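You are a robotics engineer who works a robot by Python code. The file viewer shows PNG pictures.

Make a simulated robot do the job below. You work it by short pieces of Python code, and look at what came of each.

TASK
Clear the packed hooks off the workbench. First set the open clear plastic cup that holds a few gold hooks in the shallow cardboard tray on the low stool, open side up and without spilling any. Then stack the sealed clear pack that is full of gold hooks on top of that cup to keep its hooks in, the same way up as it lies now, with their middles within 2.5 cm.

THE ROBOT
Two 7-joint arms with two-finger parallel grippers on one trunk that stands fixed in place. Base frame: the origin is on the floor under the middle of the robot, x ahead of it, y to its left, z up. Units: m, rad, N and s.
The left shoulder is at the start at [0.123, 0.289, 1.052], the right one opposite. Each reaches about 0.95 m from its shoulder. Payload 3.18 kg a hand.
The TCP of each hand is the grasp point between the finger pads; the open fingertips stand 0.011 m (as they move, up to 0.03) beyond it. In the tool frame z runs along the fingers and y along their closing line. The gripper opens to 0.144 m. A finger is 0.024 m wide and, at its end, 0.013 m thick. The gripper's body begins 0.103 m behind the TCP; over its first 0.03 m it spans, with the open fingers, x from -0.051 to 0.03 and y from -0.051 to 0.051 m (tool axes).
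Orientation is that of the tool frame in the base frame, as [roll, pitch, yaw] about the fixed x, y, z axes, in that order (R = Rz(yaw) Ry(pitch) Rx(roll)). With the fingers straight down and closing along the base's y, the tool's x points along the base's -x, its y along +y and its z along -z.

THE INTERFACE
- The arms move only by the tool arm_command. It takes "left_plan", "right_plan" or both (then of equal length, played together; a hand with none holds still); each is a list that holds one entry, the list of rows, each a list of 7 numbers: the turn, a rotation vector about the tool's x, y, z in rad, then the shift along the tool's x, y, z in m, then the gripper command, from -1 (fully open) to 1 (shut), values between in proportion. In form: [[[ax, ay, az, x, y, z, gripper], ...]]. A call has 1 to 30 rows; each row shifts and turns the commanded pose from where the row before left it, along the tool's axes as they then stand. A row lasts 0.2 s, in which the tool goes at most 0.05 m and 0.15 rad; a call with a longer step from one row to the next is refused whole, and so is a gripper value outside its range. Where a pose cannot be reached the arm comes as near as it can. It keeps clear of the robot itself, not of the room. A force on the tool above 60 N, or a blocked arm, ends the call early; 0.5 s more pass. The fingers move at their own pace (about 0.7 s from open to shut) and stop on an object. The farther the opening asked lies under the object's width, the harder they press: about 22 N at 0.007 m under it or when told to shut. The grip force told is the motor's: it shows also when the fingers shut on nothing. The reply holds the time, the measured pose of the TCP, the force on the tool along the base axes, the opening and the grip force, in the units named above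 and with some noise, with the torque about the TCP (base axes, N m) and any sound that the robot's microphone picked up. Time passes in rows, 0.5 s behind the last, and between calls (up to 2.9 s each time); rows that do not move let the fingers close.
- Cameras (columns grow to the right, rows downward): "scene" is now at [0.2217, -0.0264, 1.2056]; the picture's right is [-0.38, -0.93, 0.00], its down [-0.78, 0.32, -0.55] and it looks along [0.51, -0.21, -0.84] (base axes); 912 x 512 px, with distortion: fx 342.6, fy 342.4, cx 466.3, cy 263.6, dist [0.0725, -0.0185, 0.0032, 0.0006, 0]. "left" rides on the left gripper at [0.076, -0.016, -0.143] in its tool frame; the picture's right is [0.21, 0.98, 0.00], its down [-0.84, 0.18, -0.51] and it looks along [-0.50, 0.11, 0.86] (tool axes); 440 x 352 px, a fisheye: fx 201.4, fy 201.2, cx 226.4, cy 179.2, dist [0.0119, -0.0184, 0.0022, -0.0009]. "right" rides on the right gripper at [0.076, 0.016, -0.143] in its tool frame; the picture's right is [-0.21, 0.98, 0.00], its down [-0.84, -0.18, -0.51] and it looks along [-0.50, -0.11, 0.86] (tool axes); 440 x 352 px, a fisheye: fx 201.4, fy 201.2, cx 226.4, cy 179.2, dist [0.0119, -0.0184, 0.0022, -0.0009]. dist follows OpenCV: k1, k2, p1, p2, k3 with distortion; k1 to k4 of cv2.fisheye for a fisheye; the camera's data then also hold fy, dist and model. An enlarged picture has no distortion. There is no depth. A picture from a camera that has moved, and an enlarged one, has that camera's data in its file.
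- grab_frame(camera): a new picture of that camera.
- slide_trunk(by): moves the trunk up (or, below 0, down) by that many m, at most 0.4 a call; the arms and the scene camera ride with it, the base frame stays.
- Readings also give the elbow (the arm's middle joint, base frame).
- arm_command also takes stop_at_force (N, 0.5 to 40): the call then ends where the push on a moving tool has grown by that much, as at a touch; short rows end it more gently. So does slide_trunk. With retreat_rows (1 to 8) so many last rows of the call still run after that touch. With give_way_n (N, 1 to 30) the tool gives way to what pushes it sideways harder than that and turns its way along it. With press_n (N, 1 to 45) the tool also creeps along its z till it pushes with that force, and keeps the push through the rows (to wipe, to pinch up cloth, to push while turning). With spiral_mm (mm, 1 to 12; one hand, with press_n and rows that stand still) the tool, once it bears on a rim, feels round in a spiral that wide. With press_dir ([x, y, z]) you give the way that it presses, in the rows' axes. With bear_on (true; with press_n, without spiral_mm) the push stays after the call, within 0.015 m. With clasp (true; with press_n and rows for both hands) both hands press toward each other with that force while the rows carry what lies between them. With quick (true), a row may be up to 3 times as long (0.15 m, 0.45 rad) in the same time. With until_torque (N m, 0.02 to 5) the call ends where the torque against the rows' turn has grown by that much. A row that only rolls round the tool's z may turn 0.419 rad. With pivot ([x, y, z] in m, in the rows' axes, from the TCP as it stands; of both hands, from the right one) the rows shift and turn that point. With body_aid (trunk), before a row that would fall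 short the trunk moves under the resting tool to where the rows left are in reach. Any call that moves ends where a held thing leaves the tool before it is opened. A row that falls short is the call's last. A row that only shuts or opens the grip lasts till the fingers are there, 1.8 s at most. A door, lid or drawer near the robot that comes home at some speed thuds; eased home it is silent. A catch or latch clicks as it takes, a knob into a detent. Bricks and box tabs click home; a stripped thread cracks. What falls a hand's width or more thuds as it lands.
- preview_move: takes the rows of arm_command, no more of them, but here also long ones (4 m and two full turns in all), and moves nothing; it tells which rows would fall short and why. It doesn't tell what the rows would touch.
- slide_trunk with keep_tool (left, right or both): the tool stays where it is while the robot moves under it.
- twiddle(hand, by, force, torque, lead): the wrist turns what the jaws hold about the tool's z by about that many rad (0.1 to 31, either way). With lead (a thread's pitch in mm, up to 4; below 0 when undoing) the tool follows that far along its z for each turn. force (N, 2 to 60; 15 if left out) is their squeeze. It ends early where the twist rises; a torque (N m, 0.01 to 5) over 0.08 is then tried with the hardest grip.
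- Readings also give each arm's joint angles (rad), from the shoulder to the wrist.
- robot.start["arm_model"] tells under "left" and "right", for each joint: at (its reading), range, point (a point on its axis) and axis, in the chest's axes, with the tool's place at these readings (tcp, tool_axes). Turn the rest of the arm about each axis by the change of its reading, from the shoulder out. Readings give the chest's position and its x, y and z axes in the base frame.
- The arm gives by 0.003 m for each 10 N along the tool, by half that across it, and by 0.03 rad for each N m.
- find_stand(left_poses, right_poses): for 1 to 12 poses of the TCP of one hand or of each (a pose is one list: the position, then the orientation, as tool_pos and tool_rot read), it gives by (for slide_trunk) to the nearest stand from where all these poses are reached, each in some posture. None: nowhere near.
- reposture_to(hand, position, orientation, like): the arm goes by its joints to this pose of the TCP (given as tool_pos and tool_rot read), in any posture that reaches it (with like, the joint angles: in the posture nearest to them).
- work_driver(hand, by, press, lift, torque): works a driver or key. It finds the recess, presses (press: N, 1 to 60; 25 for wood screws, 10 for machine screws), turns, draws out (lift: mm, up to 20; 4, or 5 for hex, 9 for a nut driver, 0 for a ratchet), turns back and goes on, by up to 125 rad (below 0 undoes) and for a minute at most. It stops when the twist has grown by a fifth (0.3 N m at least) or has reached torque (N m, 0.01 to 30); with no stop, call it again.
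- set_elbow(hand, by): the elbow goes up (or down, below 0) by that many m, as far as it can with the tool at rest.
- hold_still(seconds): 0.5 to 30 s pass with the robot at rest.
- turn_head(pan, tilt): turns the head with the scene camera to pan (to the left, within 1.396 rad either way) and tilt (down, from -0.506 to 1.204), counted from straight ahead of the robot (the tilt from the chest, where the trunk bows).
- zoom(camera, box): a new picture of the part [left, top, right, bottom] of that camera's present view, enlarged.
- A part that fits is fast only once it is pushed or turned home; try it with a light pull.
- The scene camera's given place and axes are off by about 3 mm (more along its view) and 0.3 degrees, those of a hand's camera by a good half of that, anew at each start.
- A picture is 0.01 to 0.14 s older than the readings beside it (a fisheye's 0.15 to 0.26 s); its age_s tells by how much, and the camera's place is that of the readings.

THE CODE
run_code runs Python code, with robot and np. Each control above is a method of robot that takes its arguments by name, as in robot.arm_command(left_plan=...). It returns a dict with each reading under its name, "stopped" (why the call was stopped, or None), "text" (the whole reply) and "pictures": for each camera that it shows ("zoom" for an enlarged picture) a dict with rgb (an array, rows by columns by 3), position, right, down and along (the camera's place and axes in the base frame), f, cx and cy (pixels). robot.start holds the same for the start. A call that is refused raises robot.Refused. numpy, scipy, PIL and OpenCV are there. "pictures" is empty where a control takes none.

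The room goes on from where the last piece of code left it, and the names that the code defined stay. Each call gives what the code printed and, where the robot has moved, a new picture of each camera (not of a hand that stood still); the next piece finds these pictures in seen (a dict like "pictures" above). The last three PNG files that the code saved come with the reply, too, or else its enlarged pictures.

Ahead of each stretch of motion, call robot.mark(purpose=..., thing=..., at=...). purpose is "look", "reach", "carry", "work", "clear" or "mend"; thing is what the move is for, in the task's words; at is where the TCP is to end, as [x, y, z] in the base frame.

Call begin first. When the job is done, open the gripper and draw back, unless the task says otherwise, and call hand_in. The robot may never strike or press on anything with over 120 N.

Request:
begin()

```text
The code runs in /workdir/runs/start0.
clock: 0.0
left_tool_pos: [0.6323, 0.5024, 0.9514]
left_tool_rot: [3.141, 0.001, 3.141]
left_ft_force: [-0.6, 0.5, -0.4]
left_ft_torque: [-0.01, 0.04, -0.02]
left_width: 0.144
left_gripper_force: 0.0
left_joint angles: [2.054, 1.047, -1.319, 1.417, -2.553, 2.506, 2.531]
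left_elbow: [0.3296, 0.5846, 1.0876]
right_tool_pos: [0.4137, -0.3526, 0.9983]
right_tool_rot: [-3.141, 0.001, -3.141]
right_ft_force: [-0.4, 0.3, -0.5]
right_ft_torque: [-0.01, -0.03, 0.01]
right_width: 0.1434
right_gripper_force: 0.0
right_joint angles: [0.374, 2.278, 0.349, 2.258, 2.817, -1.634, 1.222]
right_elbow: [0.1471, -0.5603, 1.2979]
trunk travel left (down, up): [-0.138, 0.232]
chest position: [0.1042, -0.0005, 1.0587]
chest axes: [[0.9345, -0.0002, -0.3559], [0.0002, 1.0, 0.0], [0.3559, -0.0001, 0.9345]]
head pan, tilt: [-0.386, 0.991]
at 0 s; pictures: scene, right, left
```

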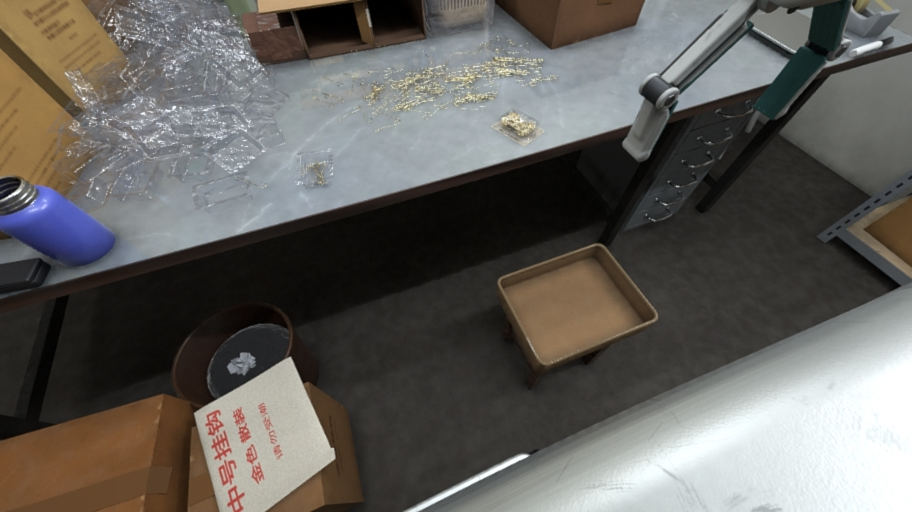

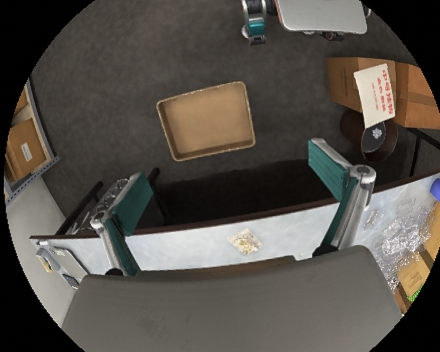

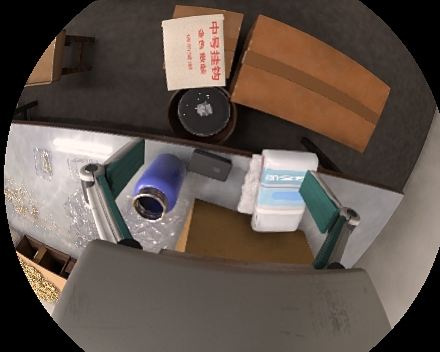

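```python
print(robot.start.keys())
for k,v in robot.start['pictures'].items():
    print(k,{a:(b if a!='rgb' else b.shape) for a,b in v.items()})
print(robot.start['arm_model'])
z1=robot.zoom(camera='scene',box=[270,130,370,210])
z2=robot.zoom(camera='scene',box=[470,90,570,170])
z3=robot.zoom(camera='scene',box=[470,220,690,400])
for z in (z1,z2,z3):
    print({a:(b if a!='rgb' else b.shape) for a,b in z['pictures']['zoom'].items()})
print(z1['text'])
```

```text
dict_keys(['stopped', 'text', 'clock', 'left_tool_pos', 'left_tool_rot', 'left_ft_force', 'left_ft_torque', 'left_width', 'left_gripper_force', 'left_joint angles', 'left_elbow', 'right_tool_pos', 'right_tool_rot', 'right_ft_force', 'right_ft_torque', 'right_width', 'right_gripper_force', 'right_joint angles', 'right_elbow', 'trunk travel left (down, up)', 'chest position', 'chest axes', 'head pan, tilt', 'pictures', 'arm_model'])
scene {'position': array([ 0.2217, -0.0264,  1.2056]), 'right': array([-0.3771, -0.9262,  0.    ]), 'down': array([-0.7751,  0.3156, -0.5473]), 'along': array([ 0.5069, -0.2064, -0.8369]), 'f': 342.6, 'cx': 466.3, 'cy': 263.6, 'fy': 342.4, 'dist': array([ 0.0725, -0.0185,  0.0032,  0.0006,  0.    ]), 'model': 'radial', 'age_s': 0.032, 'rgb': (512, 912, 3)}
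right {'position': array([ 0.3366, -0.3363,  1.1389]), 'right': array([ 2.077e-01,  9.782e-01, -4.000e-04]), 'down': array([ 0.8428, -0.1788,  0.5076]), 'along': array([ 0.4965, -0.1057, -0.8615]), 'f': 201.4, 'cx': 226.4, 'cy': 179.2, 'fy': 201.2, 'dist': array([ 0.0119, -0.0184,  0.0022, -0.0009]), 'model': 'fisheye', 'age_s': 0.167, 'rgb': (352, 440, 3)}
left {'position': array([0.5576, 0.4853, 1.0947]), 'right': array([-2.085e-01,  9.780e-01,  6.000e-04]), 'down': array([0.8422, 0.1792, 0.5084]), 'along': array([ 0.4971,  0.1066, -0.8611]), 'f': 201.4, 'cx': 226.4, 'cy': 179.2, 'fy': 201.2, 'dist': array([ 0.0119, -0.0184,  0.0022, -0.0009]), 'model': 'fisheye', 'age_s': 0.167, 'rgb': (352, 440, 3)}
{'left': {'at': [2.05495, 1.0472, -1.31877, 1.41668, -2.55307, 2.50542, 2.53143], 'range': [[-1.15192, 2.96706], [-0.40143, 2.56563], [-2.56563, 2.56563], [0.03491, 2.51327], [-2.86234, 2.86234], [-2.86234, 2.86234], [-3.00197, 3.00197]], 'point': [[0.02, 0.2156, 0.0], [0.02, 0.2886, 0.0], [0.0683, 0.3831, 0.0254], [0.2007, 0.5887, 0.1038], [0.2852, 0.5806, 0.1768], [0.4421, 0.5017, 0.3229], [0.4617, 0.5017, 0.2715]], 'axis': [[0.0, -1.0, 0.0], [-0.4654, 0.0, 0.8851], [-0.4425, -0.866, -0.2327], [0.6418, -0.1247, -0.7566], [-0.6868, 0.3455, -0.6395], [-0.6418, 0.7097, 0.2905], [-0.356, 0.0003, 0.9345]], 'slides': [False, False, False, False, False, False, False], 'tcp': [0.5315, 0.5016, 0.0884], 'tool_axes': [[-0.9345, -0.0002, -0.356], [-0.0001, 1.0, -0.0003], [0.356, -0.0003, -0.9345]]}, 'right': {'at': [0.37367, 2.27713, 0.34907, 2.25846, 2.81766, -1.63328, 1.22086], 'range': [[-1.15192, 2.96706], [-0.40143, 2.56563], [-2.56563, 2.56563], [0.03491, 2.51327], [-2.86234, 2.86234], [-2.86234, 2.86234], [-3.00197, 3.00197]], 'point': [[0.02, -0.2156, 0.0], [0.02, -0.2886,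 0.0], [-0.0059, -0.3717, 0.066], [-0.0418, -0.5586, 0.2382], [0.0489, -0.5022, 0.2718], [0.2209, -0.3527, 0.2875], [0.2405, -0.3527, 0.2361]], 'axis': [[0.0, -1.0, 0.0], [-0.931, 0.0, -0.3651], [-0.2369, -0.7608, 0.6042], [-0.5794, 0.6099, 0.5407], [0.753, 0.6544, 0.0687], [0.9382, -0.2965, -0.1784], [0.3554, 0.0, -0.9347]], 'slides': [False, False, False, False, False, False, False], 'tcp': [0.3101, -0.3526, 0.0529], 'tool_axes': [[-0.9347, -0.0004, -0.3554], [-0.0004, 1.0, -0.0001], [0.3554, 0.0, -0.9347]]}}
{'position': array([ 0.2217, -0.0264,  1.2056]), 'right': array([-0.3771, -0.9262,  0.    ]), 'down': array([-0.7751,  0.3156, -0.5473]), 'along': array([ 0.5069, -0.2064, -0.8369]), 'f': 2218.3, 'cx': 1386.7, 'cy': 856.3, 'age_s': 0.032, 'rgb': (514, 912, 3)}
{'position': array([ 0.2217, -0.0264,  1.2056]), 'right': array([-0.3771, -0.9262,  0.    ]), 'down': array([-0.7751,  0.3156, -0.5473]), 'along': array([ 0.5069, -0.2064, -0.8369]), 'f': 2238.7, 'cx': 108.6, 'cy': 1121.0, 'age_s': 0.032, 'rgb': (514, 912, 3)}
{'position': array([ 0.2217, -0.0264,  1.2056]), 'right': array([-0.3771, -0.9262,  0.    ]), 'down': array([-0.7751,  0.3156, -0.5473]), 'along': array([ 0.5069, -0.2064, -0.8369]), 'f': 988.0, 'cx': 136.8, 'cy': 125.8, 'age_s': 0.032, 'rgb': (514, 912, 3)}
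6.47 times; it has an f, cx and cy of its own
at 0 s; pictures: 002_zoom.png, 003_zoom.png, 004_zoom.png
```

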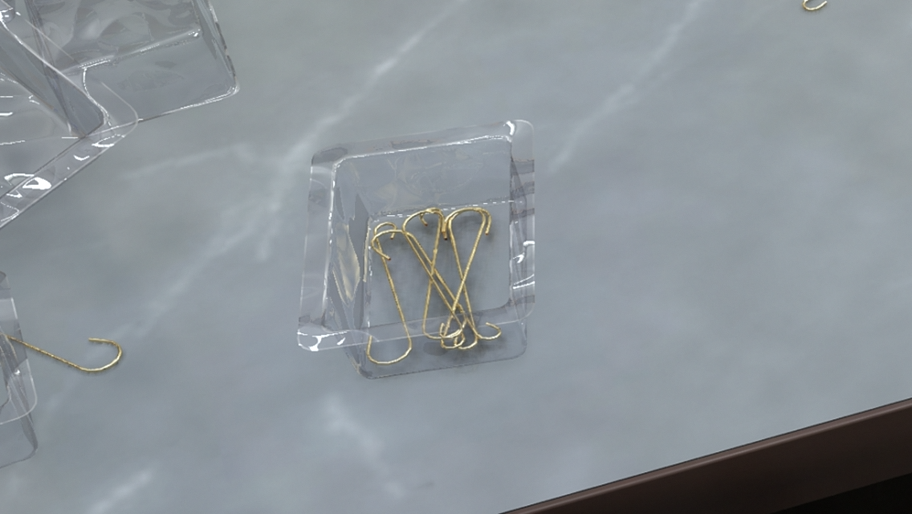

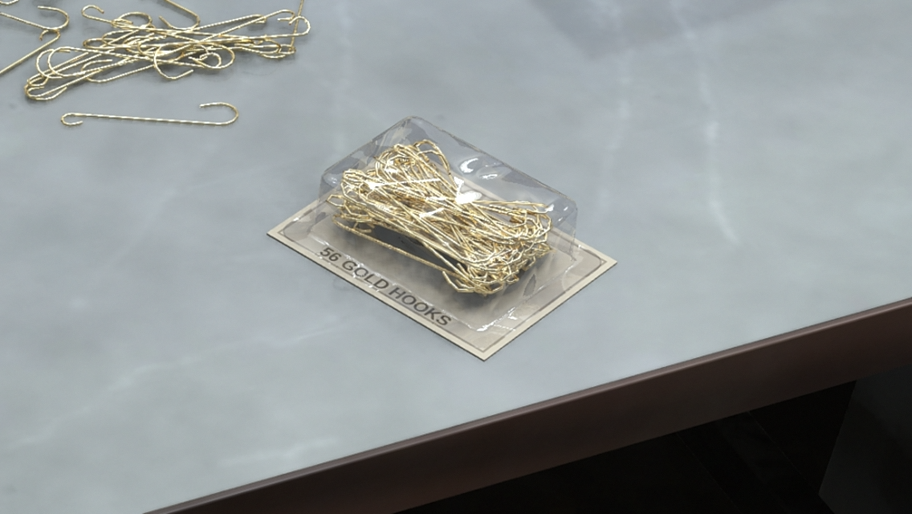

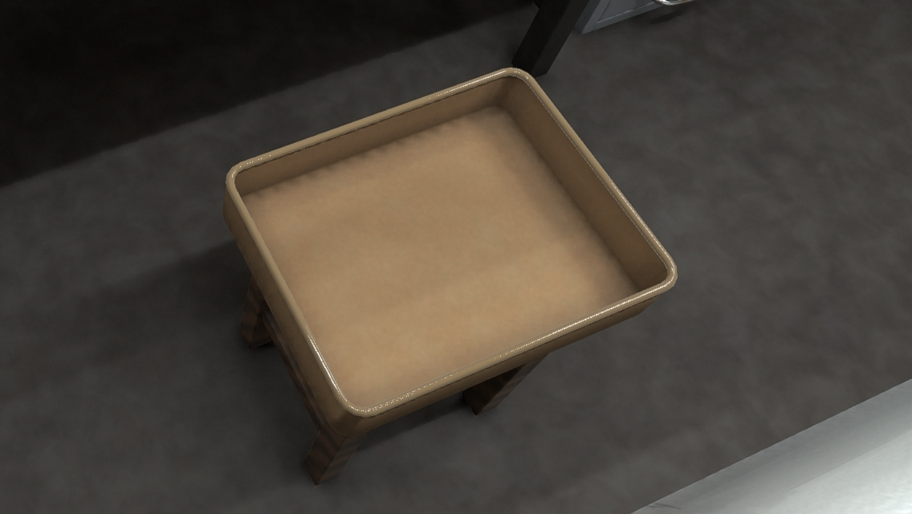

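```python
S1,S2,S3=[z['pictures']['zoom'] for z in (z1,z2,z3)]
R2=robot.zoom(camera='right',box=[215,215,280,267])['pictures']['zoom']
R3=robot.zoom(camera='right',box=[145,70,270,170])['pictures']['zoom']
L1=robot.zoom(camera='left',box=[15,137,80,189])['pictures']['zoom']
for z in (R2,R3,L1):
    print({a:(b if a!='rgb' else b.shape) for a,b in z.items()})
```

```text
{'position': array([ 0.3366, -0.3363,  1.1389]), 'right': array([ 2.077e-01,  9.782e-01, -4.000e-04]), 'down': array([ 0.8428, -0.1788,  0.5076]), 'along': array([ 0.4965, -0.1057, -0.8615]), 'f': 1253.2, 'cx': 75.2, 'cy': -191.9, 'age_s': 0.167, 'rgb': (440, 440, 3)}
{'position': array([ 0.3366, -0.3363,  1.1389]), 'right': array([ 2.077e-01,  9.782e-01, -4.000e-04]), 'down': array([ 0.8428, -0.1788,  0.5076]), 'along': array([ 0.4965, -0.1057, -0.8615]), 'f': 608.5, 'cx': 291.1, 'cy': 429.3, 'age_s': 0.167, 'rgb': (440, 440, 3)}
{'position': array([0.5576, 0.4853, 1.0947]), 'right': array([-2.085e-01,  9.780e-01,  6.000e-04]), 'down': array([0.8422, 0.1792, 0.5084]), 'along': array([ 0.4971,  0.1066, -0.8611]), 'f': 463.8, 'cx': 851.7, 'cy': 285.8, 'age_s': 0.167, 'rgb': (440, 440, 3)}
at 0 s; pictures: 005_zoom.png, 006_zoom.png, 007_zoom.png
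```

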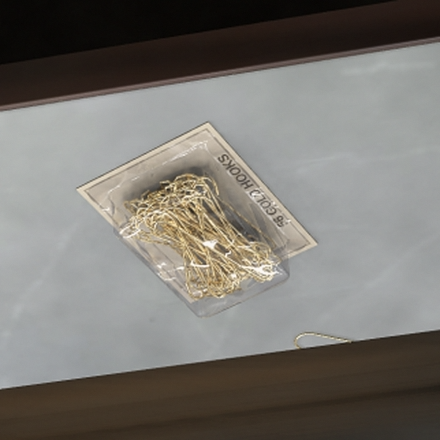

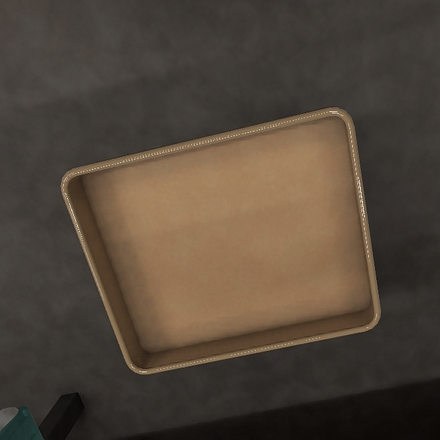

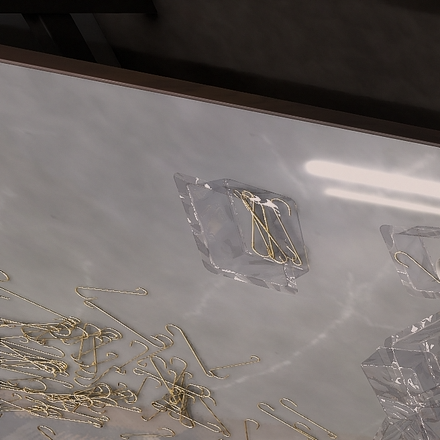

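```python
import cv2
from PIL import Image
from scipy.spatial.transform import Rotation as Rot
np.set_printoptions(precision=4,suppress=True,linewidth=160)
def ray(P,u,v):
    if 'dist' in P:
        K=np.array([[P['f'],0,P['cx']],[0,P['fy'],P['cy']],[0,0,1.]])
        pt=np.array([[[u,v]]],float)
        if P['model']=='fisheye': x,y=cv2.fisheye.undistortPoints(pt,K,np.array(P['dist'],float))[0,0]
        else: x,y=cv2.undistortPoints(pt,K,np.array(P['dist'],float))[0,0]
    else:
        x=(u-P['cx'])/P['f'];y=(v-P['cy'])/P['f']
    d=x*P['right']+y*P['down']+P['along']
    return np.array(P['position']),d/np.linalg.norm(d)
def tri(*obs):
    A=np.zeros((3,3));b=np.zeros(3);rs=[ray(*o) for o in obs]
    for o,d in rs:
        M=np.eye(3)-np.outer(d,d);A+=M;b+=M@o
    p=np.linalg.solve(A,b)
    return p,[round(float(np.linalg.norm(np.cross(p-o,d))),4) for o,d in rs]
def onz(P,u,v,z):
    o,d=ray(P,u,v);return o+d*(z-o[2])/d[2]
def proj(P,p):
    q=np.array(p)-P['position'];c=np.array([q@P['right'],q@P['down'],q@P['along']])
    if 'dist' in P:
        K=np.array([[P['f'],0,P['cx']],[0,P['fy'],P['cy']],[0,0,1.]])
        if P['model']=='fisheye': return cv2.fisheye.projectPoints(c.reshape(1,1,3),np.zeros(3),np.zeros(3),K,np.array(P['dist'],float))[0].ravel()
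        return cv2.projectPoints(c.reshape(1,3),np.zeros(3),np.zeros(3),K,np.array(P['dist'],float))[0].ravel()
    return np.array([P['cx']+P['f']*c[0]/c[2],P['cy']+P['f']*c[1]/c[2]])
print('pack card')
for a,b in [((267,234),(317,243)),((484,360),(208,121)),((617,262),(76,188))]:
    print(tri((S2,*a),(R2,*b)))
print('tray rim')
for a,b in [((232,170),(377,325)),((518,70),(135,372)),((676,279),(63,175)),((355,414),(348,110))]:
    print(tri((S3,*a),(R3,*b)))
print('tray floor')
for a,b in [((500,106),(148,352))]:
    print(tri((S3,*a),(R3,*b)))
print('cup flange')
for a,b in [((313,152),(298,294)),((533,120),(205,268)),((535,314),(174,172)),((297,351),(270,202))]:
    print(tri((S1,*a),(L1,*b)))
def up(P,box,s,name):
    im=Image.fromarray(P['rgb']).crop(box);im=im.resize((im.width*s,im.height*s),Image.BICUBIC);im.save(name)
up(L1,(160,150,330,310),5,'a.png')
up(S1,(280,100,560,400),3,'b.png')
up(S2,(250,100,630,370),3,'c.png')
```

```text
pack card
(array([ 0.814 , -0.3243,  0.7417]), [0.002, 0.002])
(array([ 0.7287, -0.3617,  0.7413]), [0.0017, 0.0017])
(array([ 0.7567, -0.4257,  0.7413]), [0.0018, 0.0018])
tray rim
(array([ 0.6296, -0.2881,  0.4042]), [0.0022, 0.0022])
(array([ 0.6363, -0.6184,  0.3849]), [0.0019, 0.0019])
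(array([ 0.3828, -0.615 ,  0.3869]), [0.0004, 0.0004])
(array([ 0.3835, -0.2845,  0.3975]), [0.0017, 0.0017])
tray floor
(array([ 0.6286, -0.6081,  0.3367]), [0.003, 0.003])
cup flange
(array([0.8562, 0.0692, 0.7577]), [0.0016, 0.0016])
(array([0.8445, 0.0043, 0.7582]), [0.0012, 0.0012])
(array([0.7599, 0.0193, 0.7572]), [0.0012, 0.0012])
(array([0.7678, 0.0839, 0.7605]), [0.0021, 0.0021])
at 0 s; pictures: a.png, b.png, c.png
```

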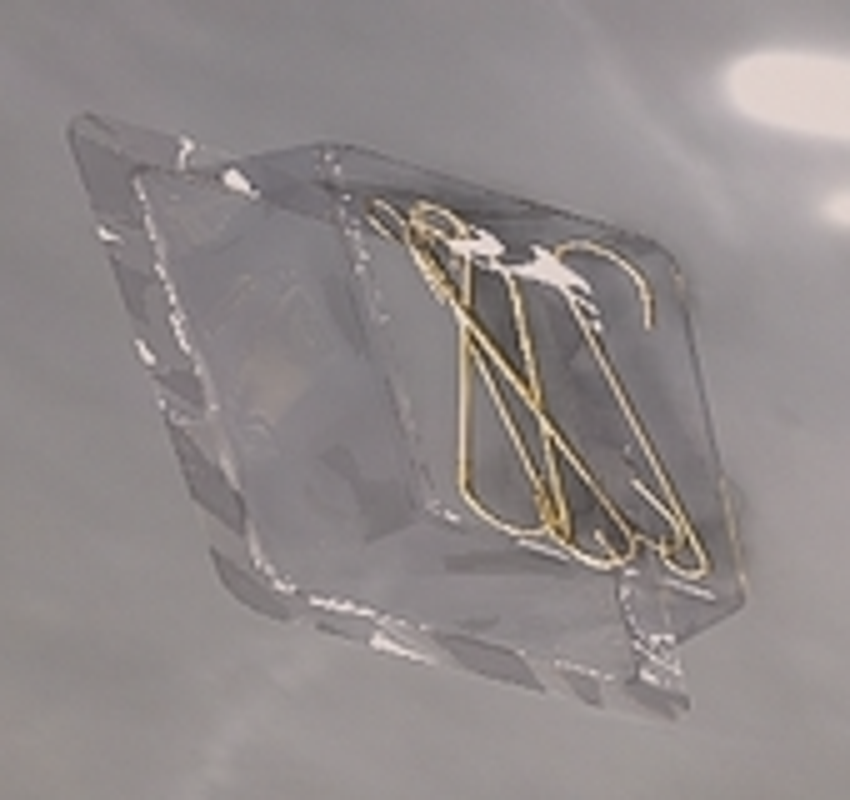

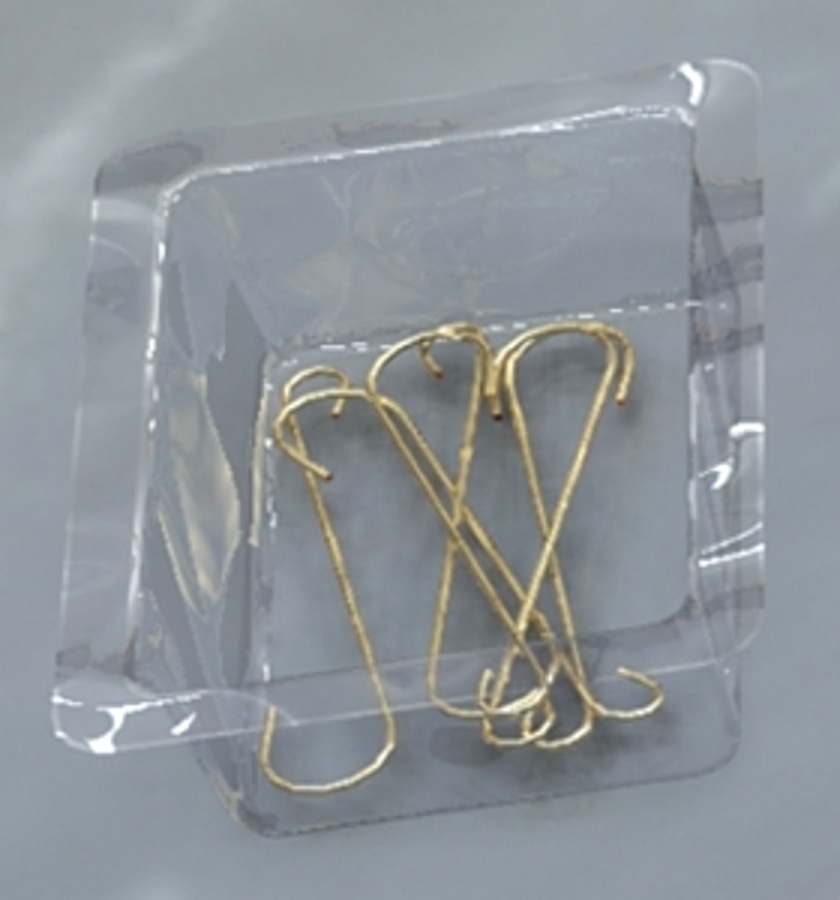

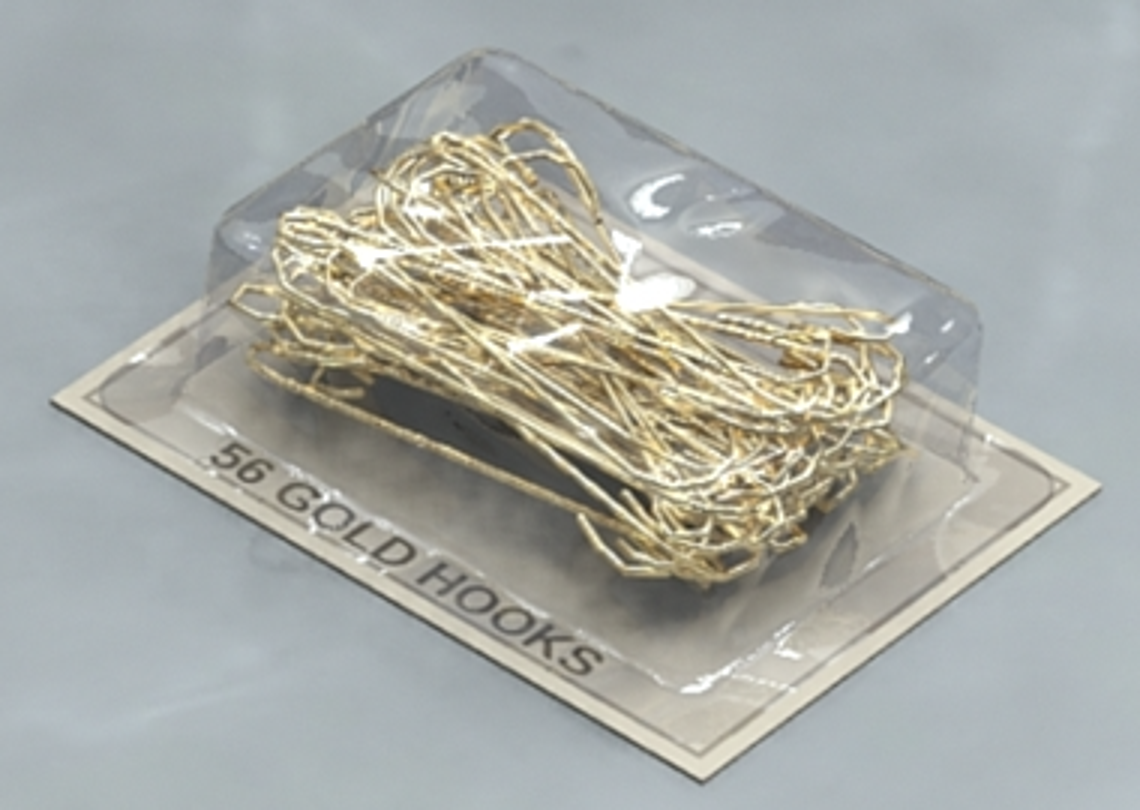

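```python
def a2(u,v):return (160+u/5-.4,150+v/5-.4)
def b2(u,v):return (280+u/3-.33,100+v/3-.33)
def c2(u,v):return (250+u/3-.33,100+v/3-.33)
print('cup base')
for a,b in [((250,838),(680,255)),((738,768),(325,143)),((270,352),(745,605)),((732,300),(425,510))]:
    print(tri((S1,*b2(*a)),(L1,*a2(*b))))
print('hook tip',tri((S1,*b2(272,712)),(L1,*a2(648,328))))
print('loose hook tip',tri((S1,89,340),(L1,407,267)))
print('inner rim')
for a,b in [((690,108),(265,580)),((690,612),(138,172)),((165,185),(640,690))]:
    print(tri((S1,*b2(*a)),(L1,*a2(*b))))
R1=robot.zoom(camera='right',box=[345,190,405,245])['pictures']['zoom']
L3=robot.zoom(camera='left',box=[10,10,110,100])['pictures']['zoom']
S4=robot.zoom(camera='scene',box=[160,110,400,250])['pictures']['zoom']
```

```text
cup base
(array([0.7787, 0.0736, 0.7352]), [0.0017, 0.0017])
(array([0.7693, 0.0272, 0.7361]), [0.0017, 0.0017])
(array([0.8468, 0.0613, 0.737 ]), [0.0012, 0.0012])
(array([0.8372, 0.0154, 0.7371]), [0.0016, 0.0016])
hook tip (array([0.791 , 0.0682, 0.7392]), [0.0017, 0.0017])
loose hook tip (array([0.8245, 0.1468, 0.7367]), [0.0018, 0.0018])
inner rim
(array([0.8401, 0.0122, 0.7584]), [0.0015, 0.0015])
(array([0.7674, 0.0253, 0.7574]), [0.0017, 0.0017])
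(array([0.8504, 0.0637, 0.7577]), [0.0022, 0.0022])
at 0 s; pictures: 008_zoom.png, 009_zoom.png, 010_zoom.png
```

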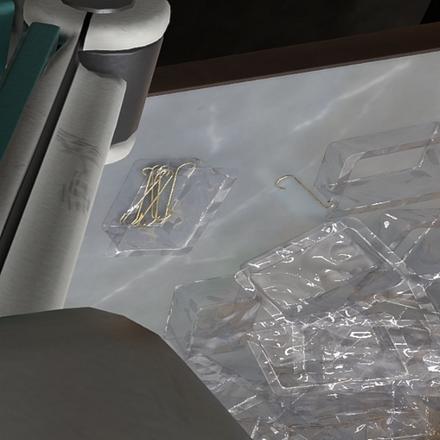

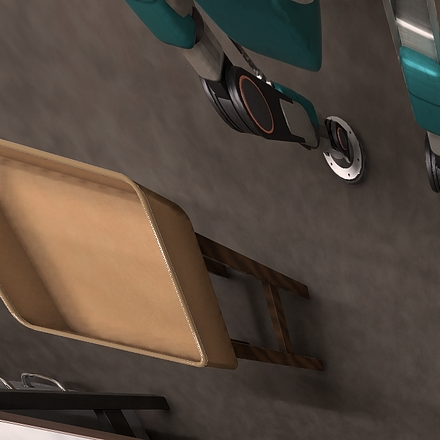

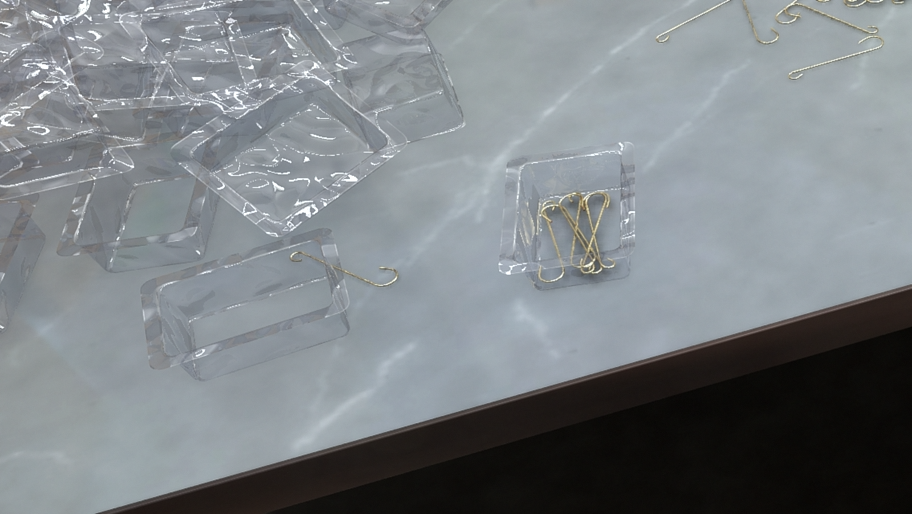

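```python
print('tray',tri((S3,232,170),(L3,204,364),(R3,377,325)),tri((S3,355,414),(L3,135,181),(R3,348,110)))
print('tray bottom corner', ray(L3,237,368))
for z in (0.32,0.33,0.34,0.35): print(z,onz(L3,237,368,z),onz(L3,185,212,z),onz(S3,500,106,z))
print('flange w/ right',tri((S1,313,152),(L1,298,294),(R1,186,256)),tri((S1,297,351),(R1,237,177)))
ZB=0.735
pc=[onz(S2,*c2(*p),0.7365) for p in [(50,402),(702,780),(1101,484)]]
pr=[onz(R2,*p,0.7365) for p in [(317,243),(208,121),(76,188)]]
print(pc,pr,(pc[0]+pc[2])/2,(pr[0]+pr[2])/2)
print('dome top',tri((S2,*c2(485,48)),(R2,200,318)),tri((S2,*c2(218,222)),(R2,289,280)))
print('bench edge',onz(S2,150,512,ZB),onz(S2,910,298,ZB),onz(S1,505,512,ZB))
def Rtool(yaw,tilt):
    # yaw: heading (deg) of the tool's -x ; tilt: fingers lean forward (deg)
    R0=np.array([[-1,0,0],[0,1,0],[0,0,-1.]])
    return Rot.from_euler('z',yaw,degrees=True).as_matrix()@Rot.from_euler('y',-tilt,degrees=True).as_matrix()@R0
def pose(p,R): return [float(x) for x in p]+[float(x) for x in Rot.from_matrix(R).as_euler('xyz')]
for tilt in (0,10,15,20,25,30):
    R=Rtool(-10,tilt);p=np.array([0.807,0.044,0.758])-0.012*R[:,2]
    ps=[pose(p,R),pose(p+[0,0,0.06],R),pose([0.51,-0.45,0.37],Rtool(-10,tilt)),pose([0.79,-0.377,0.77],Rtool(23.7,0))]
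    r=robot.find_stand(right_poses=ps);r2=robot.find_stand(right_poses=ps[:3])
    print(tilt,r['text'],'|',r2['text'])
```

```text
tray (array([ 0.6368, -0.2894,  0.3892]), [0.0043, 0.0016, 0.0031]) (array([ 0.385 , -0.2853,  0.3895]), [0.0027, 0.0013, 0.002])
tray bottom corner (array([0.5576, 0.4853, 1.0947]), array([ 0.073 , -0.7058, -0.7046]))
0.32 [ 0.6379 -0.2907  0.32  ] [ 0.3921 -0.2894  0.32  ] [ 0.6332 -0.6196  0.32  ]
0.33 [ 0.6369 -0.2807  0.33  ] [ 0.3942 -0.2794  0.33  ] [ 0.6286 -0.6129  0.33  ]
0.34 [ 0.6358 -0.2707  0.34  ] [ 0.3963 -0.2694  0.34  ] [ 0.6239 -0.6062  0.34  ]
0.35 [ 0.6348 -0.2607  0.35  ] [ 0.3985 -0.2594  0.35  ] [ 0.6193 -0.5995  0.35  ]
flange w/ right (array([0.8559, 0.07  , 0.7599]), [0.0032, 0.0004, 0.0028]) (array([0.7739, 0.0855, 0.7587]), [0.0045, 0.0045])
[array([ 0.8176, -0.3266,  0.7365]), array([ 0.7316, -0.3644,  0.7365]), array([ 0.76  , -0.429 ,  0.7365])] [array([ 0.8233, -0.324 ,  0.7365]), array([ 0.7358, -0.3619,  0.7365]), array([ 0.7643, -0.4269,  0.7365])] [ 0.7888 -0.3778  0.7365] [ 0.7938 -0.3754  0.7365]
dome top (array([ 0.8284, -0.3828,  0.762 ]), [0.0019, 0.0019]) (array([ 0.8077, -0.3398,  0.7643]), [0.0021, 0.0021])
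bench edge [ 0.7079 -0.238   0.735 ] [ 0.708  -0.5105  0.735 ] [0.708  0.0442 0.735 ]
0 by: None | by: None
10 by: None | by: None
15 by: None | by: None
20 by: -0.1 | by: -0.1
25 by: None | by: None
30 by: None | by: 0.0
at 0 s; pictures: scene
```

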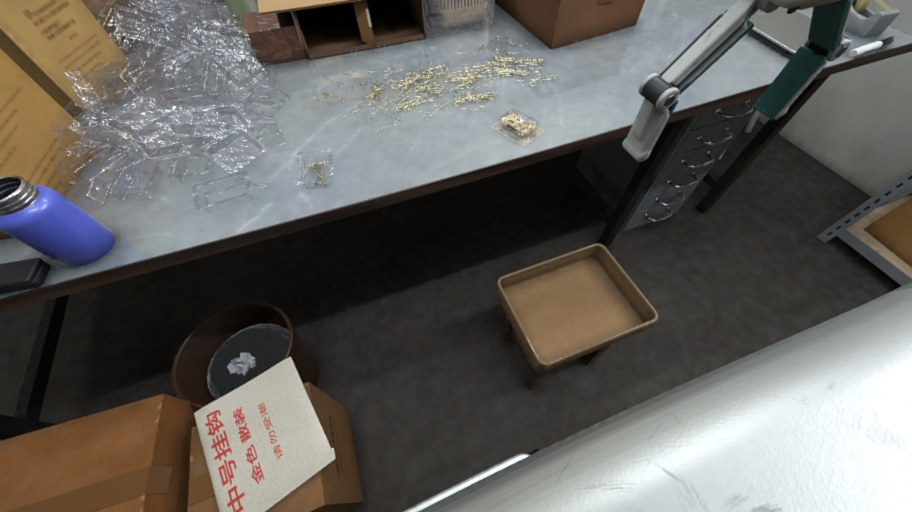

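```python
st=dict(robot.start)
def cur(s=None):
    s=s or st
    return np.array(s['right_tool_pos']),Rot.from_euler('xyz',s['right_tool_rot']).as_matrix()
def rows_from(p,R,seq):
    rows=[]
    for (q,Q,g) in seq:
        rv=Rot.from_matrix(R.T@Q).as_rotvec();sh=R.T@(np.array(q)-p)
        rows.append([float(x) for x in (*rv,*sh,g)]);p,R=np.array(q),Q
    return rows
CUP=np.array([0.808,0.0445,0.758]);PACK=np.array([0.791,-0.3765,0.75])
for tilt in (15,20,25,30,35,40):
    R=Rtool(-10,tilt);p=CUP-0.012*R[:,2]
    a=robot.find_stand(right_poses=[pose(p,R),pose(p-0.05*R[:,2],R)])['text']
    b=robot.find_stand(right_poses=[pose([0.51,-0.45,0.36],R)])['text']
    print('cup',tilt,a,b)
    print(robot.preview_move(right_plan=[rows_from(*cur(),[(p-0.08*R[:,2],R,-0.3),(p,R,-0.3),(p+[-0.01,0,0.06],R,0),([0.53,-0.3,0.8],R,0),([0.51,-0.45,0.5],R,0),([0.51,-0.45,0.35],R,0)])])['text'])
for tilt in (0,10,15,20,25,30):
    R=Rtool(23.7,tilt);p=PACK-0.018*R[:,2]
    a=robot.find_stand(right_poses=[pose(p,R),pose(p-0.05*R[:,2],R)])['text']
    print('pack',tilt,a)
```

```text
cup 15 by: -0.1 by: -0.1
right hand would fall short: row 1, 2, 3, 4, 6 (row 1: joint 2 at its end (1 is at the shoulder); short by 0.292 m and 0.157 rad; another posture of the arm reaches the last pose; with body_aid the robot looks for a place from which the rows are in reach)
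cup 20 by: -0.1 by: 0.0
right hand would fall short: row 1, 2, 3, 4, 6 (row 1: joint 2 at its end (1 is at the shoulder); short by 0.286 m and 0.192 rad; another posture of the arm reaches the last pose; with body_aid the robot looks for a place from which the rows are in reach)
cup 25 by: None by: 0.0
right hand would fall short: row 1, 2, 3, 4, 6 (row 1: joint 2 at its end (1 is at the shoulder); short by 0.281 m and 0.227 rad; another posture of the arm reaches the last pose; with body_aid the robot looks for a place from which the rows are in reach)
cup 30 by: 0.0 by: 0.0
right hand would fall short: row 1, 2, 3, 4, 6 (row 1: joint 2 at its end (1 is at the shoulder); short by 0.276 m and 0.262 rad; another posture of the arm reaches the last pose; with body_aid the robot looks for a place from which the rows are in reach)
cup 35 by: -0.1 by: 0.0
right hand would fall short: row 1, 2, 3, 4, 5, 6 (row 1: joint 2 at its end (1 is at the shoulder); short by 0.273 m and 0.314 rad; another posture of the arm reaches the last pose; with body_aid the robot looks for a place from which the rows are in reach)
cup 40 by: -0.1 by: 0.0
right hand would fall short: row 1, 2, 3, 4, 5, 6 (row 1: joint 2 at its end (1 is at the shoulder); short by 0.27 m and 0.349 rad; another posture of the arm reaches the last pose; with body_aid the robot looks for a place from which the rows are in reach)
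pack 0 by: -0.1
pack 10 by: -0.1
pack 15 by: -0.1
pack 20 by: -0.1
pack 25 by: -0.1
pack 30 by: 0.0
at 0 s; pictures: scene
```

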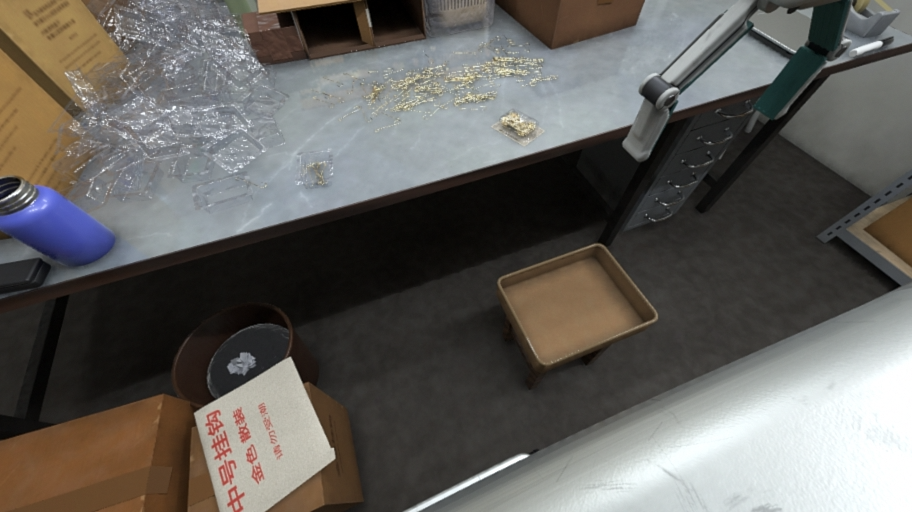

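```python
from scipy.optimize import least_squares
AM=robot.start['arm_model']
def chest(s=None):
    s=s or st
    return np.array(s['chest position']),np.array(s['chest axes']).T
def rv2m(a,t):
    K=np.array([[0,-a[2],a[1]],[a[2],0,-a[0]],[-a[1],a[0],0]])
    return np.eye(3)+np.sin(t)*K+(1-np.cos(t))*K@K
MM={h:{k:np.array(v) for k,v in AM[h].items()} for h in AM}
for h in MM: MM[h]['axis']=MM[h]['axis']/np.linalg.norm(MM[h]['axis'],axis=1)[:,None]
def fk(q,h='right',ch=None):
    m=MM[h];t,R=ch or chest();pts=[]
    for i in range(7):
        c=m['point'][i];pts.append(t+R@c)
        Ri=rv2m(m['axis'][i],q[i]-m['at'][i])
        t=t+R@(c-Ri@c);R=R@Ri
    return t+R@m['tcp'],R@m['tool_axes'].T,np.array(pts)
q0=np.array(st['right_joint angles'])
print(fk(q0))
def ik(p,R,qi,h='right',ch=None,w=0.002,mg=0.03):
    m=MM[h];lo=m['range'][:,0]+mg;hi=m['range'][:,1]-mg
    qi=np.clip(qi,lo+1e-4,hi-1e-4)
    def f(q):
        a,B,_=fk(q,h,ch)
        return np.r_[a-p,0.3*Rot.from_matrix(B@R.T).as_rotvec(),w*(q-qi)]
    r=least_squares(f,qi,bounds=(lo,hi),max_nfev=60)
    return r.x,np.linalg.norm(r.fun[:6])
rng=np.random.default_rng(0)
R=Rtool(-10,30);p=CUP-0.012*R[:,2]
for name,(pp,RR) in {'cup':(p,R),'tray':(np.array([0.51,-0.45,0.35]),R),'pack':(PACK-0.018*Rtool(23.7,25)[:,2],Rtool(23.7,25))}.items():
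    print(name)
    for k in range(25):
        qi=rng.uniform(MM['right']['range'][:,0],MM['right']['range'][:,1])
        q,e=ik(pp,RR,qi)
        if e<0.002: print(np.round(q,2),np.round(fk(q)[2][3],2))
```

```text
(array([ 0.413 , -0.3535,  0.998 ]), array([[-1.    ,  0.0008,  0.0002],
       [ 0.0008,  1.    , -0.0018],
       [-0.0002, -0.0017, -1.    ]]), array([[ 0.1228, -0.2161,  1.0516],
       [ 0.1228, -0.2891,  1.0516],
       [ 0.1221, -0.3721,  1.1225],
       [ 0.1497, -0.5589,  1.2964],
       [ 0.2465, -0.5026,  1.2955],
       [ 0.4129, -0.3532,  1.249 ],
       [ 0.413 , -0.3533,  1.194 ]]))
cup
[ 2.21 -0.36 -2.54  0.85  2.28 -1.    1.58] [ 0.45 -0.14  1.12]
[ 1.88 -0.16 -1.7   0.85 -2.48  1.51 -2.28] [ 0.48 -0.2   1.03]
[ 2.01 -0.2  -1.99  0.85 -2.13  1.34 -2.17] [ 0.47 -0.19  1.06]
[ 1.41 -0.37 -0.58  0.85  2.5   1.87 -2.91] [ 0.42 -0.14  0.91]
[ 1.41 -0.37 -0.58  0.85  0.55 -1.87  1.43] [ 0.42 -0.14  0.91]
[ 2.17 -0.31 -2.38  0.85 -1.61  1.09 -2.09] [ 0.46 -0.16  1.11]
[ 1.46 -0.31 -0.75  0.85  0.72 -1.87  1.51] [ 0.44 -0.16  0.92]
[ 1.41 -0.37 -0.58  0.85  0.55 -1.87  1.43] [ 0.42 -0.14  0.91]
[ 2.02 -0.2  -2.    0.85  1.78 -1.33  1.72] [ 0.47 -0.19  1.07]
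[ 1.41 -0.37 -0.58  0.85  0.55 -1.87  1.43] [ 0.42 -0.14  0.91]
tray
[ 0.16  0.46 -0.18  1.44  0.43 -0.79  0.62] [ 0.09 -0.45  0.72]
[ 0.29  0.72 -0.59  1.44  0.34 -0.72  1.09] [ 0.13 -0.52  0.76]
[ 1.02  0.92 -1.82  1.44  0.1  -0.69  2.12] [ 0.27 -0.56  0.85]
[ 0.49  0.86 -0.97  1.44  0.26 -0.69  1.45] [ 0.17 -0.55  0.8 ]
[ 0.18  0.51 -0.24  1.44  0.41 -0.78  0.7 ] [ 0.09 -0.46  0.73]
[ 0.8   0.93 -1.47  1.44  0.16 -0.68  1.85] [ 0.23 -0.56  0.83]
[ 1.2   0.88 -2.1   1.44  2.83  0.71 -1.16] [ 0.3  -0.55  0.87]
[ 1.43 -0.15  2.54  1.44  2.71  1.01  0.58] [ 0.43 -0.25  0.85]
[ 0.92  0.93 -1.67  1.44  0.13 -0.69  2.  ] [ 0.25 -0.56  0.84]
[ 0.21  0.59 -0.37  1.44  0.39 -0.75  0.85] [ 0.1  -0.48  0.74]
[ 1.03  0.92 -1.83  1.44  0.1  -0.69  2.12] [ 0.27 -0.56  0.85]
[ 1.34  0.8  -2.35  1.44  0.02 -0.73  2.57] [ 0.33 -0.54  0.88]
pack
[ 1.16  0.28  0.02  1.37  1.22 -2.23  0.38] [ 0.39 -0.39  0.83]
[ 1.29 -0.14  0.59  1.37  0.6  -2.3  -0.05] [ 0.43 -0.26  0.85]
[ 1.74  0.88 -1.42  1.37  1.78 -1.31  0.44] [ 0.37 -0.55  1.01]
[ 1.29 -0.14  0.6   1.37  2.05  2.3   1.4 ] [ 0.43 -0.26  0.86]
[ 1.18  0.13  0.2   1.37  1.06 -2.31  0.28] [ 0.4  -0.34  0.83]
[ 1.16  0.31 -0.02  1.37  2.83  2.2   1.97] [ 0.39 -0.4   0.83]
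[ 2.22 -0.3   2.23  1.37  1.3   1.21  1.28] [ 0.47 -0.21  1.13]
[ 1.58 -0.37  1.15  1.37  1.72  2.    1.23] [ 0.45 -0.18  0.94]
[ 1.42  0.78 -0.88  1.37 -2.47  1.61  2.66] [ 0.37 -0.53  0.93]
[-0.76  2.47  0.59  1.37  2.35 -0.68  0.09] [ 0.4  -0.5   1.16]
[ 1.17  0.16  0.17  1.37  1.1  -2.3   0.3 ] [ 0.4  -0.35  0.83]
[ 1.26 -0.09  0.52  1.37  2.12  2.32  1.44] [ 0.42 -0.27  0.85]
[ 2.02  0.86 -1.88  1.37 -1.79  1.07  2.94] [ 0.38 -0.55  1.06]
[ 1.29  0.68 -0.6   1.37 -2.72  1.79  2.5 ] [ 0.37 -0.5   0.9 ]
[ 1.18  0.46 -0.23  1.37  1.38 -2.07  0.45] [ 0.38 -0.44  0.85]
[-0.72  2.54  0.46  1.37  2.5  -0.61 -0.02] [ 0.41 -0.49  1.17]
[ 1.16  0.31 -0.02  1.37  2.83  2.2   1.97] [ 0.39 -0.4   0.83]
at 0 s; pictures: none, as the robot has not moved
```

```python
RC=Rtool(-10,30)
PRE=CUP-0.012*RC[:,2]-0.11*RC[:,2]
print(PRE)
for qi in ([1.9,-0.16,-1.7,0.9,1.5,-1.5,1.7],[2.05,-0.2,-2.0,0.9,1.8,-1.3,1.7],[1.7,-0.16,-1.3,0.9,1.2,-1.7,1.6]):
    q1,e=ik(PRE,RC,np.array(qi));print(q1,e)
    for s in np.linspace(0,1,9):
        a,B,pts=fk(q0+(q1-q0)*s);print('  ',a,B[:,2],pts[3])
```

```text
[0.7479 0.0551 0.8637]
[ 2.0659 -0.0829 -1.683   1.1504  1.7479 -1.722   1.9746] 1.4555801818313582e-05
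   [ 0.413  -0.3535  0.998 ] [ 0.0002 -0.0018 -1.    ] [ 0.1497 -0.5589  1.2964]
   [ 0.4626 -0.4201  0.9954] [ 0.1616  0.2139 -0.9634] [ 0.1205 -0.6215  1.2032]
   [ 0.5109 -0.4553  0.9516] [ 0.2478  0.3869 -0.8882] [ 0.1351 -0.6512  1.0986]
   [ 0.5692 -0.4327  0.8879] [ 0.2464  0.5161 -0.8203] [ 0.1919 -0.6451  1.0073]
   [ 0.6303 -0.351   0.8332] [ 0.175   0.5814 -0.7945] [ 0.2772 -0.6042  0.9501]
   [ 0.6776 -0.2335  0.8032] [ 0.0873  0.5493 -0.831 ] [ 0.3692 -0.5335  0.9375]
   [ 0.7054 -0.1139  0.7974] [ 0.0702  0.4008 -0.9134] [ 0.4444 -0.4407  0.9676]
   [ 0.7247 -0.0169  0.814 ] [ 0.204   0.1622 -0.9654] [ 0.4843 -0.3355  1.0269]
   [0.7479 0.0551 0.8637] [ 0.4924 -0.0868 -0.866 ] [ 0.4804 -0.228   1.0952]
[ 2.2587 -0.135  -1.9878  1.1504  1.9431 -1.4497  1.9077] 1.1721184791659554e-05
   [ 0.413  -0.3535  0.998 ] [ 0.0002 -0.0018 -1.    ] [ 0.1497 -0.5589  1.2964]
   [ 0.461  -0.4129  0.9934] [ 0.1573  0.2655 -0.9512] [ 0.1178 -0.6229  1.2   ]
   [ 0.5113 -0.4346  0.9495] [ 0.2385  0.479  -0.8447] [ 0.1356 -0.6519  1.0926]
   [ 0.5716 -0.3929  0.8909] [ 0.2197  0.6303 -0.7446] [ 0.2003 -0.6429  1.0037]
   [ 0.6282 -0.2926  0.8451] [ 0.1208  0.6976 -0.7062] [ 0.2935 -0.5977  0.9563]
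   [ 0.6631 -0.166   0.8199] [ 0.0105  0.6497 -0.7601] [ 0.3885 -0.5223  0.9595]
   [ 0.6793 -0.0545  0.808 ] [-0.006   0.4715 -0.8818] [ 0.4586 -0.4259  1.007 ]
   [0.702  0.0171 0.8134] [ 0.1591  0.1959 -0.9676] [ 0.4858 -0.3189  1.0798]
   [0.7479 0.0551 0.8637] [ 0.4924 -0.0868 -0.866 ] [ 0.4651 -0.2118  1.1531]
[ 1.8043 -0.1068 -1.2763  1.1503  1.4991 -2.0596  1.9925] 2.285537808948881e-05
   [ 0.413  -0.3535  0.998 ] [ 0.0002 -0.0018 -1.    ] [ 0.1497 -0.5589  1.2964]
   [ 0.4657 -0.4274  0.9975] [ 0.1696  0.1594 -0.9725] [ 0.1252 -0.6213  1.2036]
   [ 0.5134 -0.4771  0.9544] [ 0.2624  0.284  -0.9222] [ 0.1381 -0.6511  1.0987]
   [ 0.5693 -0.4749  0.8856] [ 0.2764  0.3799 -0.8827] [ 0.1879 -0.6452  1.0026]
   [ 0.632  -0.4131  0.8202] [ 0.2293  0.4339 -0.8712] [ 0.2646 -0.6045  0.9338]
   [ 0.6888 -0.3059  0.781 ] [ 0.1635  0.4153 -0.8948] [ 0.3506 -0.5333  0.9035]
   [ 0.7279 -0.1789  0.7761] [ 0.1475  0.3026 -0.9416] [ 0.426  -0.4391  0.9135]
   [ 0.7469 -0.0554  0.8042] [ 0.2514  0.1134 -0.9612] [ 0.4727 -0.3313  0.9555]
   [0.7479 0.0551 0.8636] [ 0.4924 -0.0868 -0.866 ] [ 0.4797 -0.2206  1.0139]
at 0 s; pictures: none, as the robot has not moved
```

```python
PRE=CUP-0.19*RC[:,2]
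q1,e=ik(PRE,RC,np.array([2.1,-0.1,-1.75,1.2,1.8,-1.7,2.0]));print(PRE,q1,e)
zs=[]
for s in np.linspace(0,1,9):
    a,B,pts=fk(q0+(q1-q0)*s);print('  ',a,B[:,2],pts[3]);zs.append(a[2])
ps=pose(PRE,RC)
robot.mark(purpose='reach',thing='open clear plastic cup with a few gold hooks',at=[float(x) for x in CUP-0.012*RC[:,2]])
try:
    r=robot.reposture_to(hand='right',position=ps[:3],orientation=ps[3:],like=[float(x) for x in q1])
    st.update(r);print(r['text'])
except robot.Refused as ex: print('refused',ex)
```

```text
[0.7144 0.061  0.9225] [ 2.2173 -0.0709 -1.7053  1.2512  1.9156 -1.7764  2.0606] 3.93627091401171e-06
   [ 0.413  -0.3535  0.998 ] [ 0.0002 -0.0018 -1.    ] [ 0.1497 -0.5589  1.2964]
   [ 0.4566 -0.4145  0.9987] [ 0.1568  0.2232 -0.962 ] [ 0.1176 -0.6213  1.2036]
   [ 0.5022 -0.4415  0.9632] [ 0.2404  0.411  -0.8793] [ 0.1328 -0.6511  1.0998]
   [ 0.5597 -0.412   0.9138] [ 0.2352  0.5522 -0.7998] [ 0.1933 -0.6454  1.0123]
   [ 0.619  -0.3267  0.8766] [ 0.1591  0.622  -0.7667] [ 0.283  -0.6052  0.9628]
   [ 0.6622 -0.2092  0.8619] [ 0.07    0.5878 -0.8059] [ 0.3772 -0.5354  0.9616]
   [ 0.6834 -0.0923  0.8645] [ 0.0578  0.4332 -0.8994] [ 0.4505 -0.4435  1.0043]
   [ 0.6958 -0.0009  0.8807] [ 0.1999  0.1833 -0.9625] [ 0.484  -0.3393  1.0742]
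   [0.7144 0.061  0.9225] [ 0.4924 -0.0868 -0.866 ] [ 0.4706 -0.2325  1.1481]
clock: 6.0
left_tool_pos: [0.6323, 0.5025, 0.9513]
left_tool_rot: [3.141, 0.001, 3.141]
left_ft_force: [-0.9, 1.1, -1.0]
left_ft_torque: [0.01, 0.02, 0.03]
left_width: 0.144
left_gripper_force: 0.0
left_joint angles: [2.059, 1.047, -1.319, 1.417, -2.555, 2.508, 2.531]
left_elbow: [0.3291, 0.5891, 1.086]
right_tool_pos: [0.7148, 0.0621, 0.9221]
right_tool_rot: [3.142, 0.524, 2.969]
right_ft_force: [0.3, 0.2, 0.2]
right_ft_torque: [-0.02, 0.01, 0.0]
right_width: 0.1434
right_gripper_force: 0.0
right_joint angles: [2.215, -0.068, -1.696, 1.258, 1.911, -1.785, 2.066]
right_elbow: [0.4739, -0.2338, 1.1445]
trunk travel left (down, up): [-0.138, 0.232]
chest position: [0.1059, 0.0005, 1.0585]
chest axes: [[0.9336, 0.0, -0.3583], [0.0, 1.0, -0.0001], [0.3583, 0.0001, 0.9336]]
head pan, tilt: [-0.386, 0.991]
at 6 s; pictures: scene, right
```

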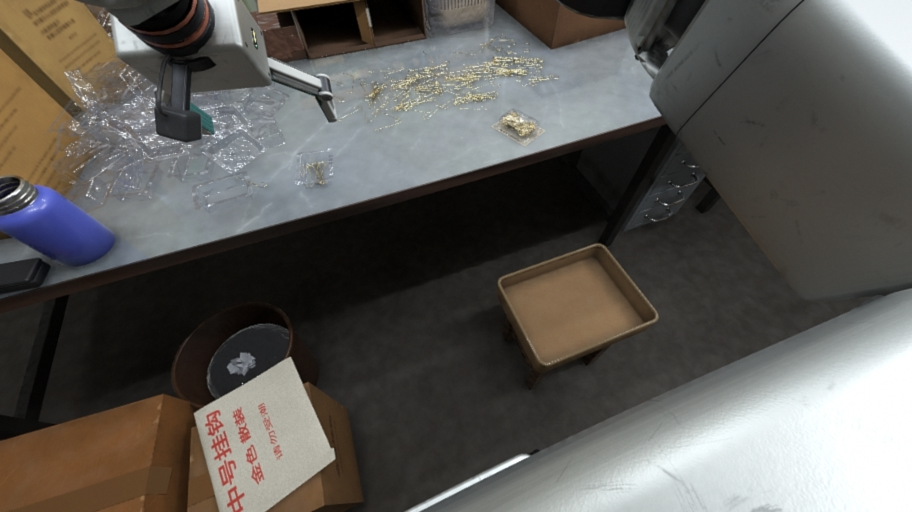

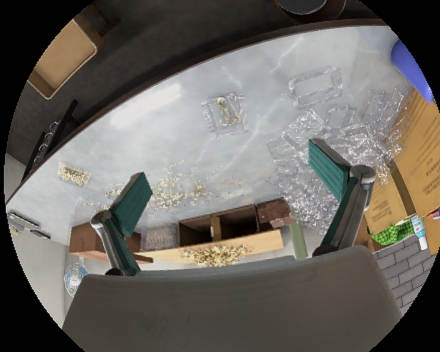

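```python
H1=robot.zoom(camera='right',box=[192,82,258,146])['pictures']['zoom']
H2=robot.zoom(camera='right',box=[50,150,100,198])['pictures']['zoom']
H3=robot.zoom(camera='right',box=[20,10,110,105])['pictures']['zoom']
for P,n in ((H1,'a'),(H2,'b'),(H3,'c')): up(P,(0,0,440,440),2,n+'.png')
for p in [[0.8562, 0.0692, 0.7577],[0.8445, 0.0043, 0.7582],[0.7599, 0.0193, 0.7572],[0.7678, 0.0839, 0.7605]]: print(proj(H1,p)*2)
```

```text
[726.5167 705.7845]
[295.8882 796.0053]
[127.2156 329.9371]
[657.2026 201.7104]
at 6 s; pictures: a.png, b.png, c.png
```

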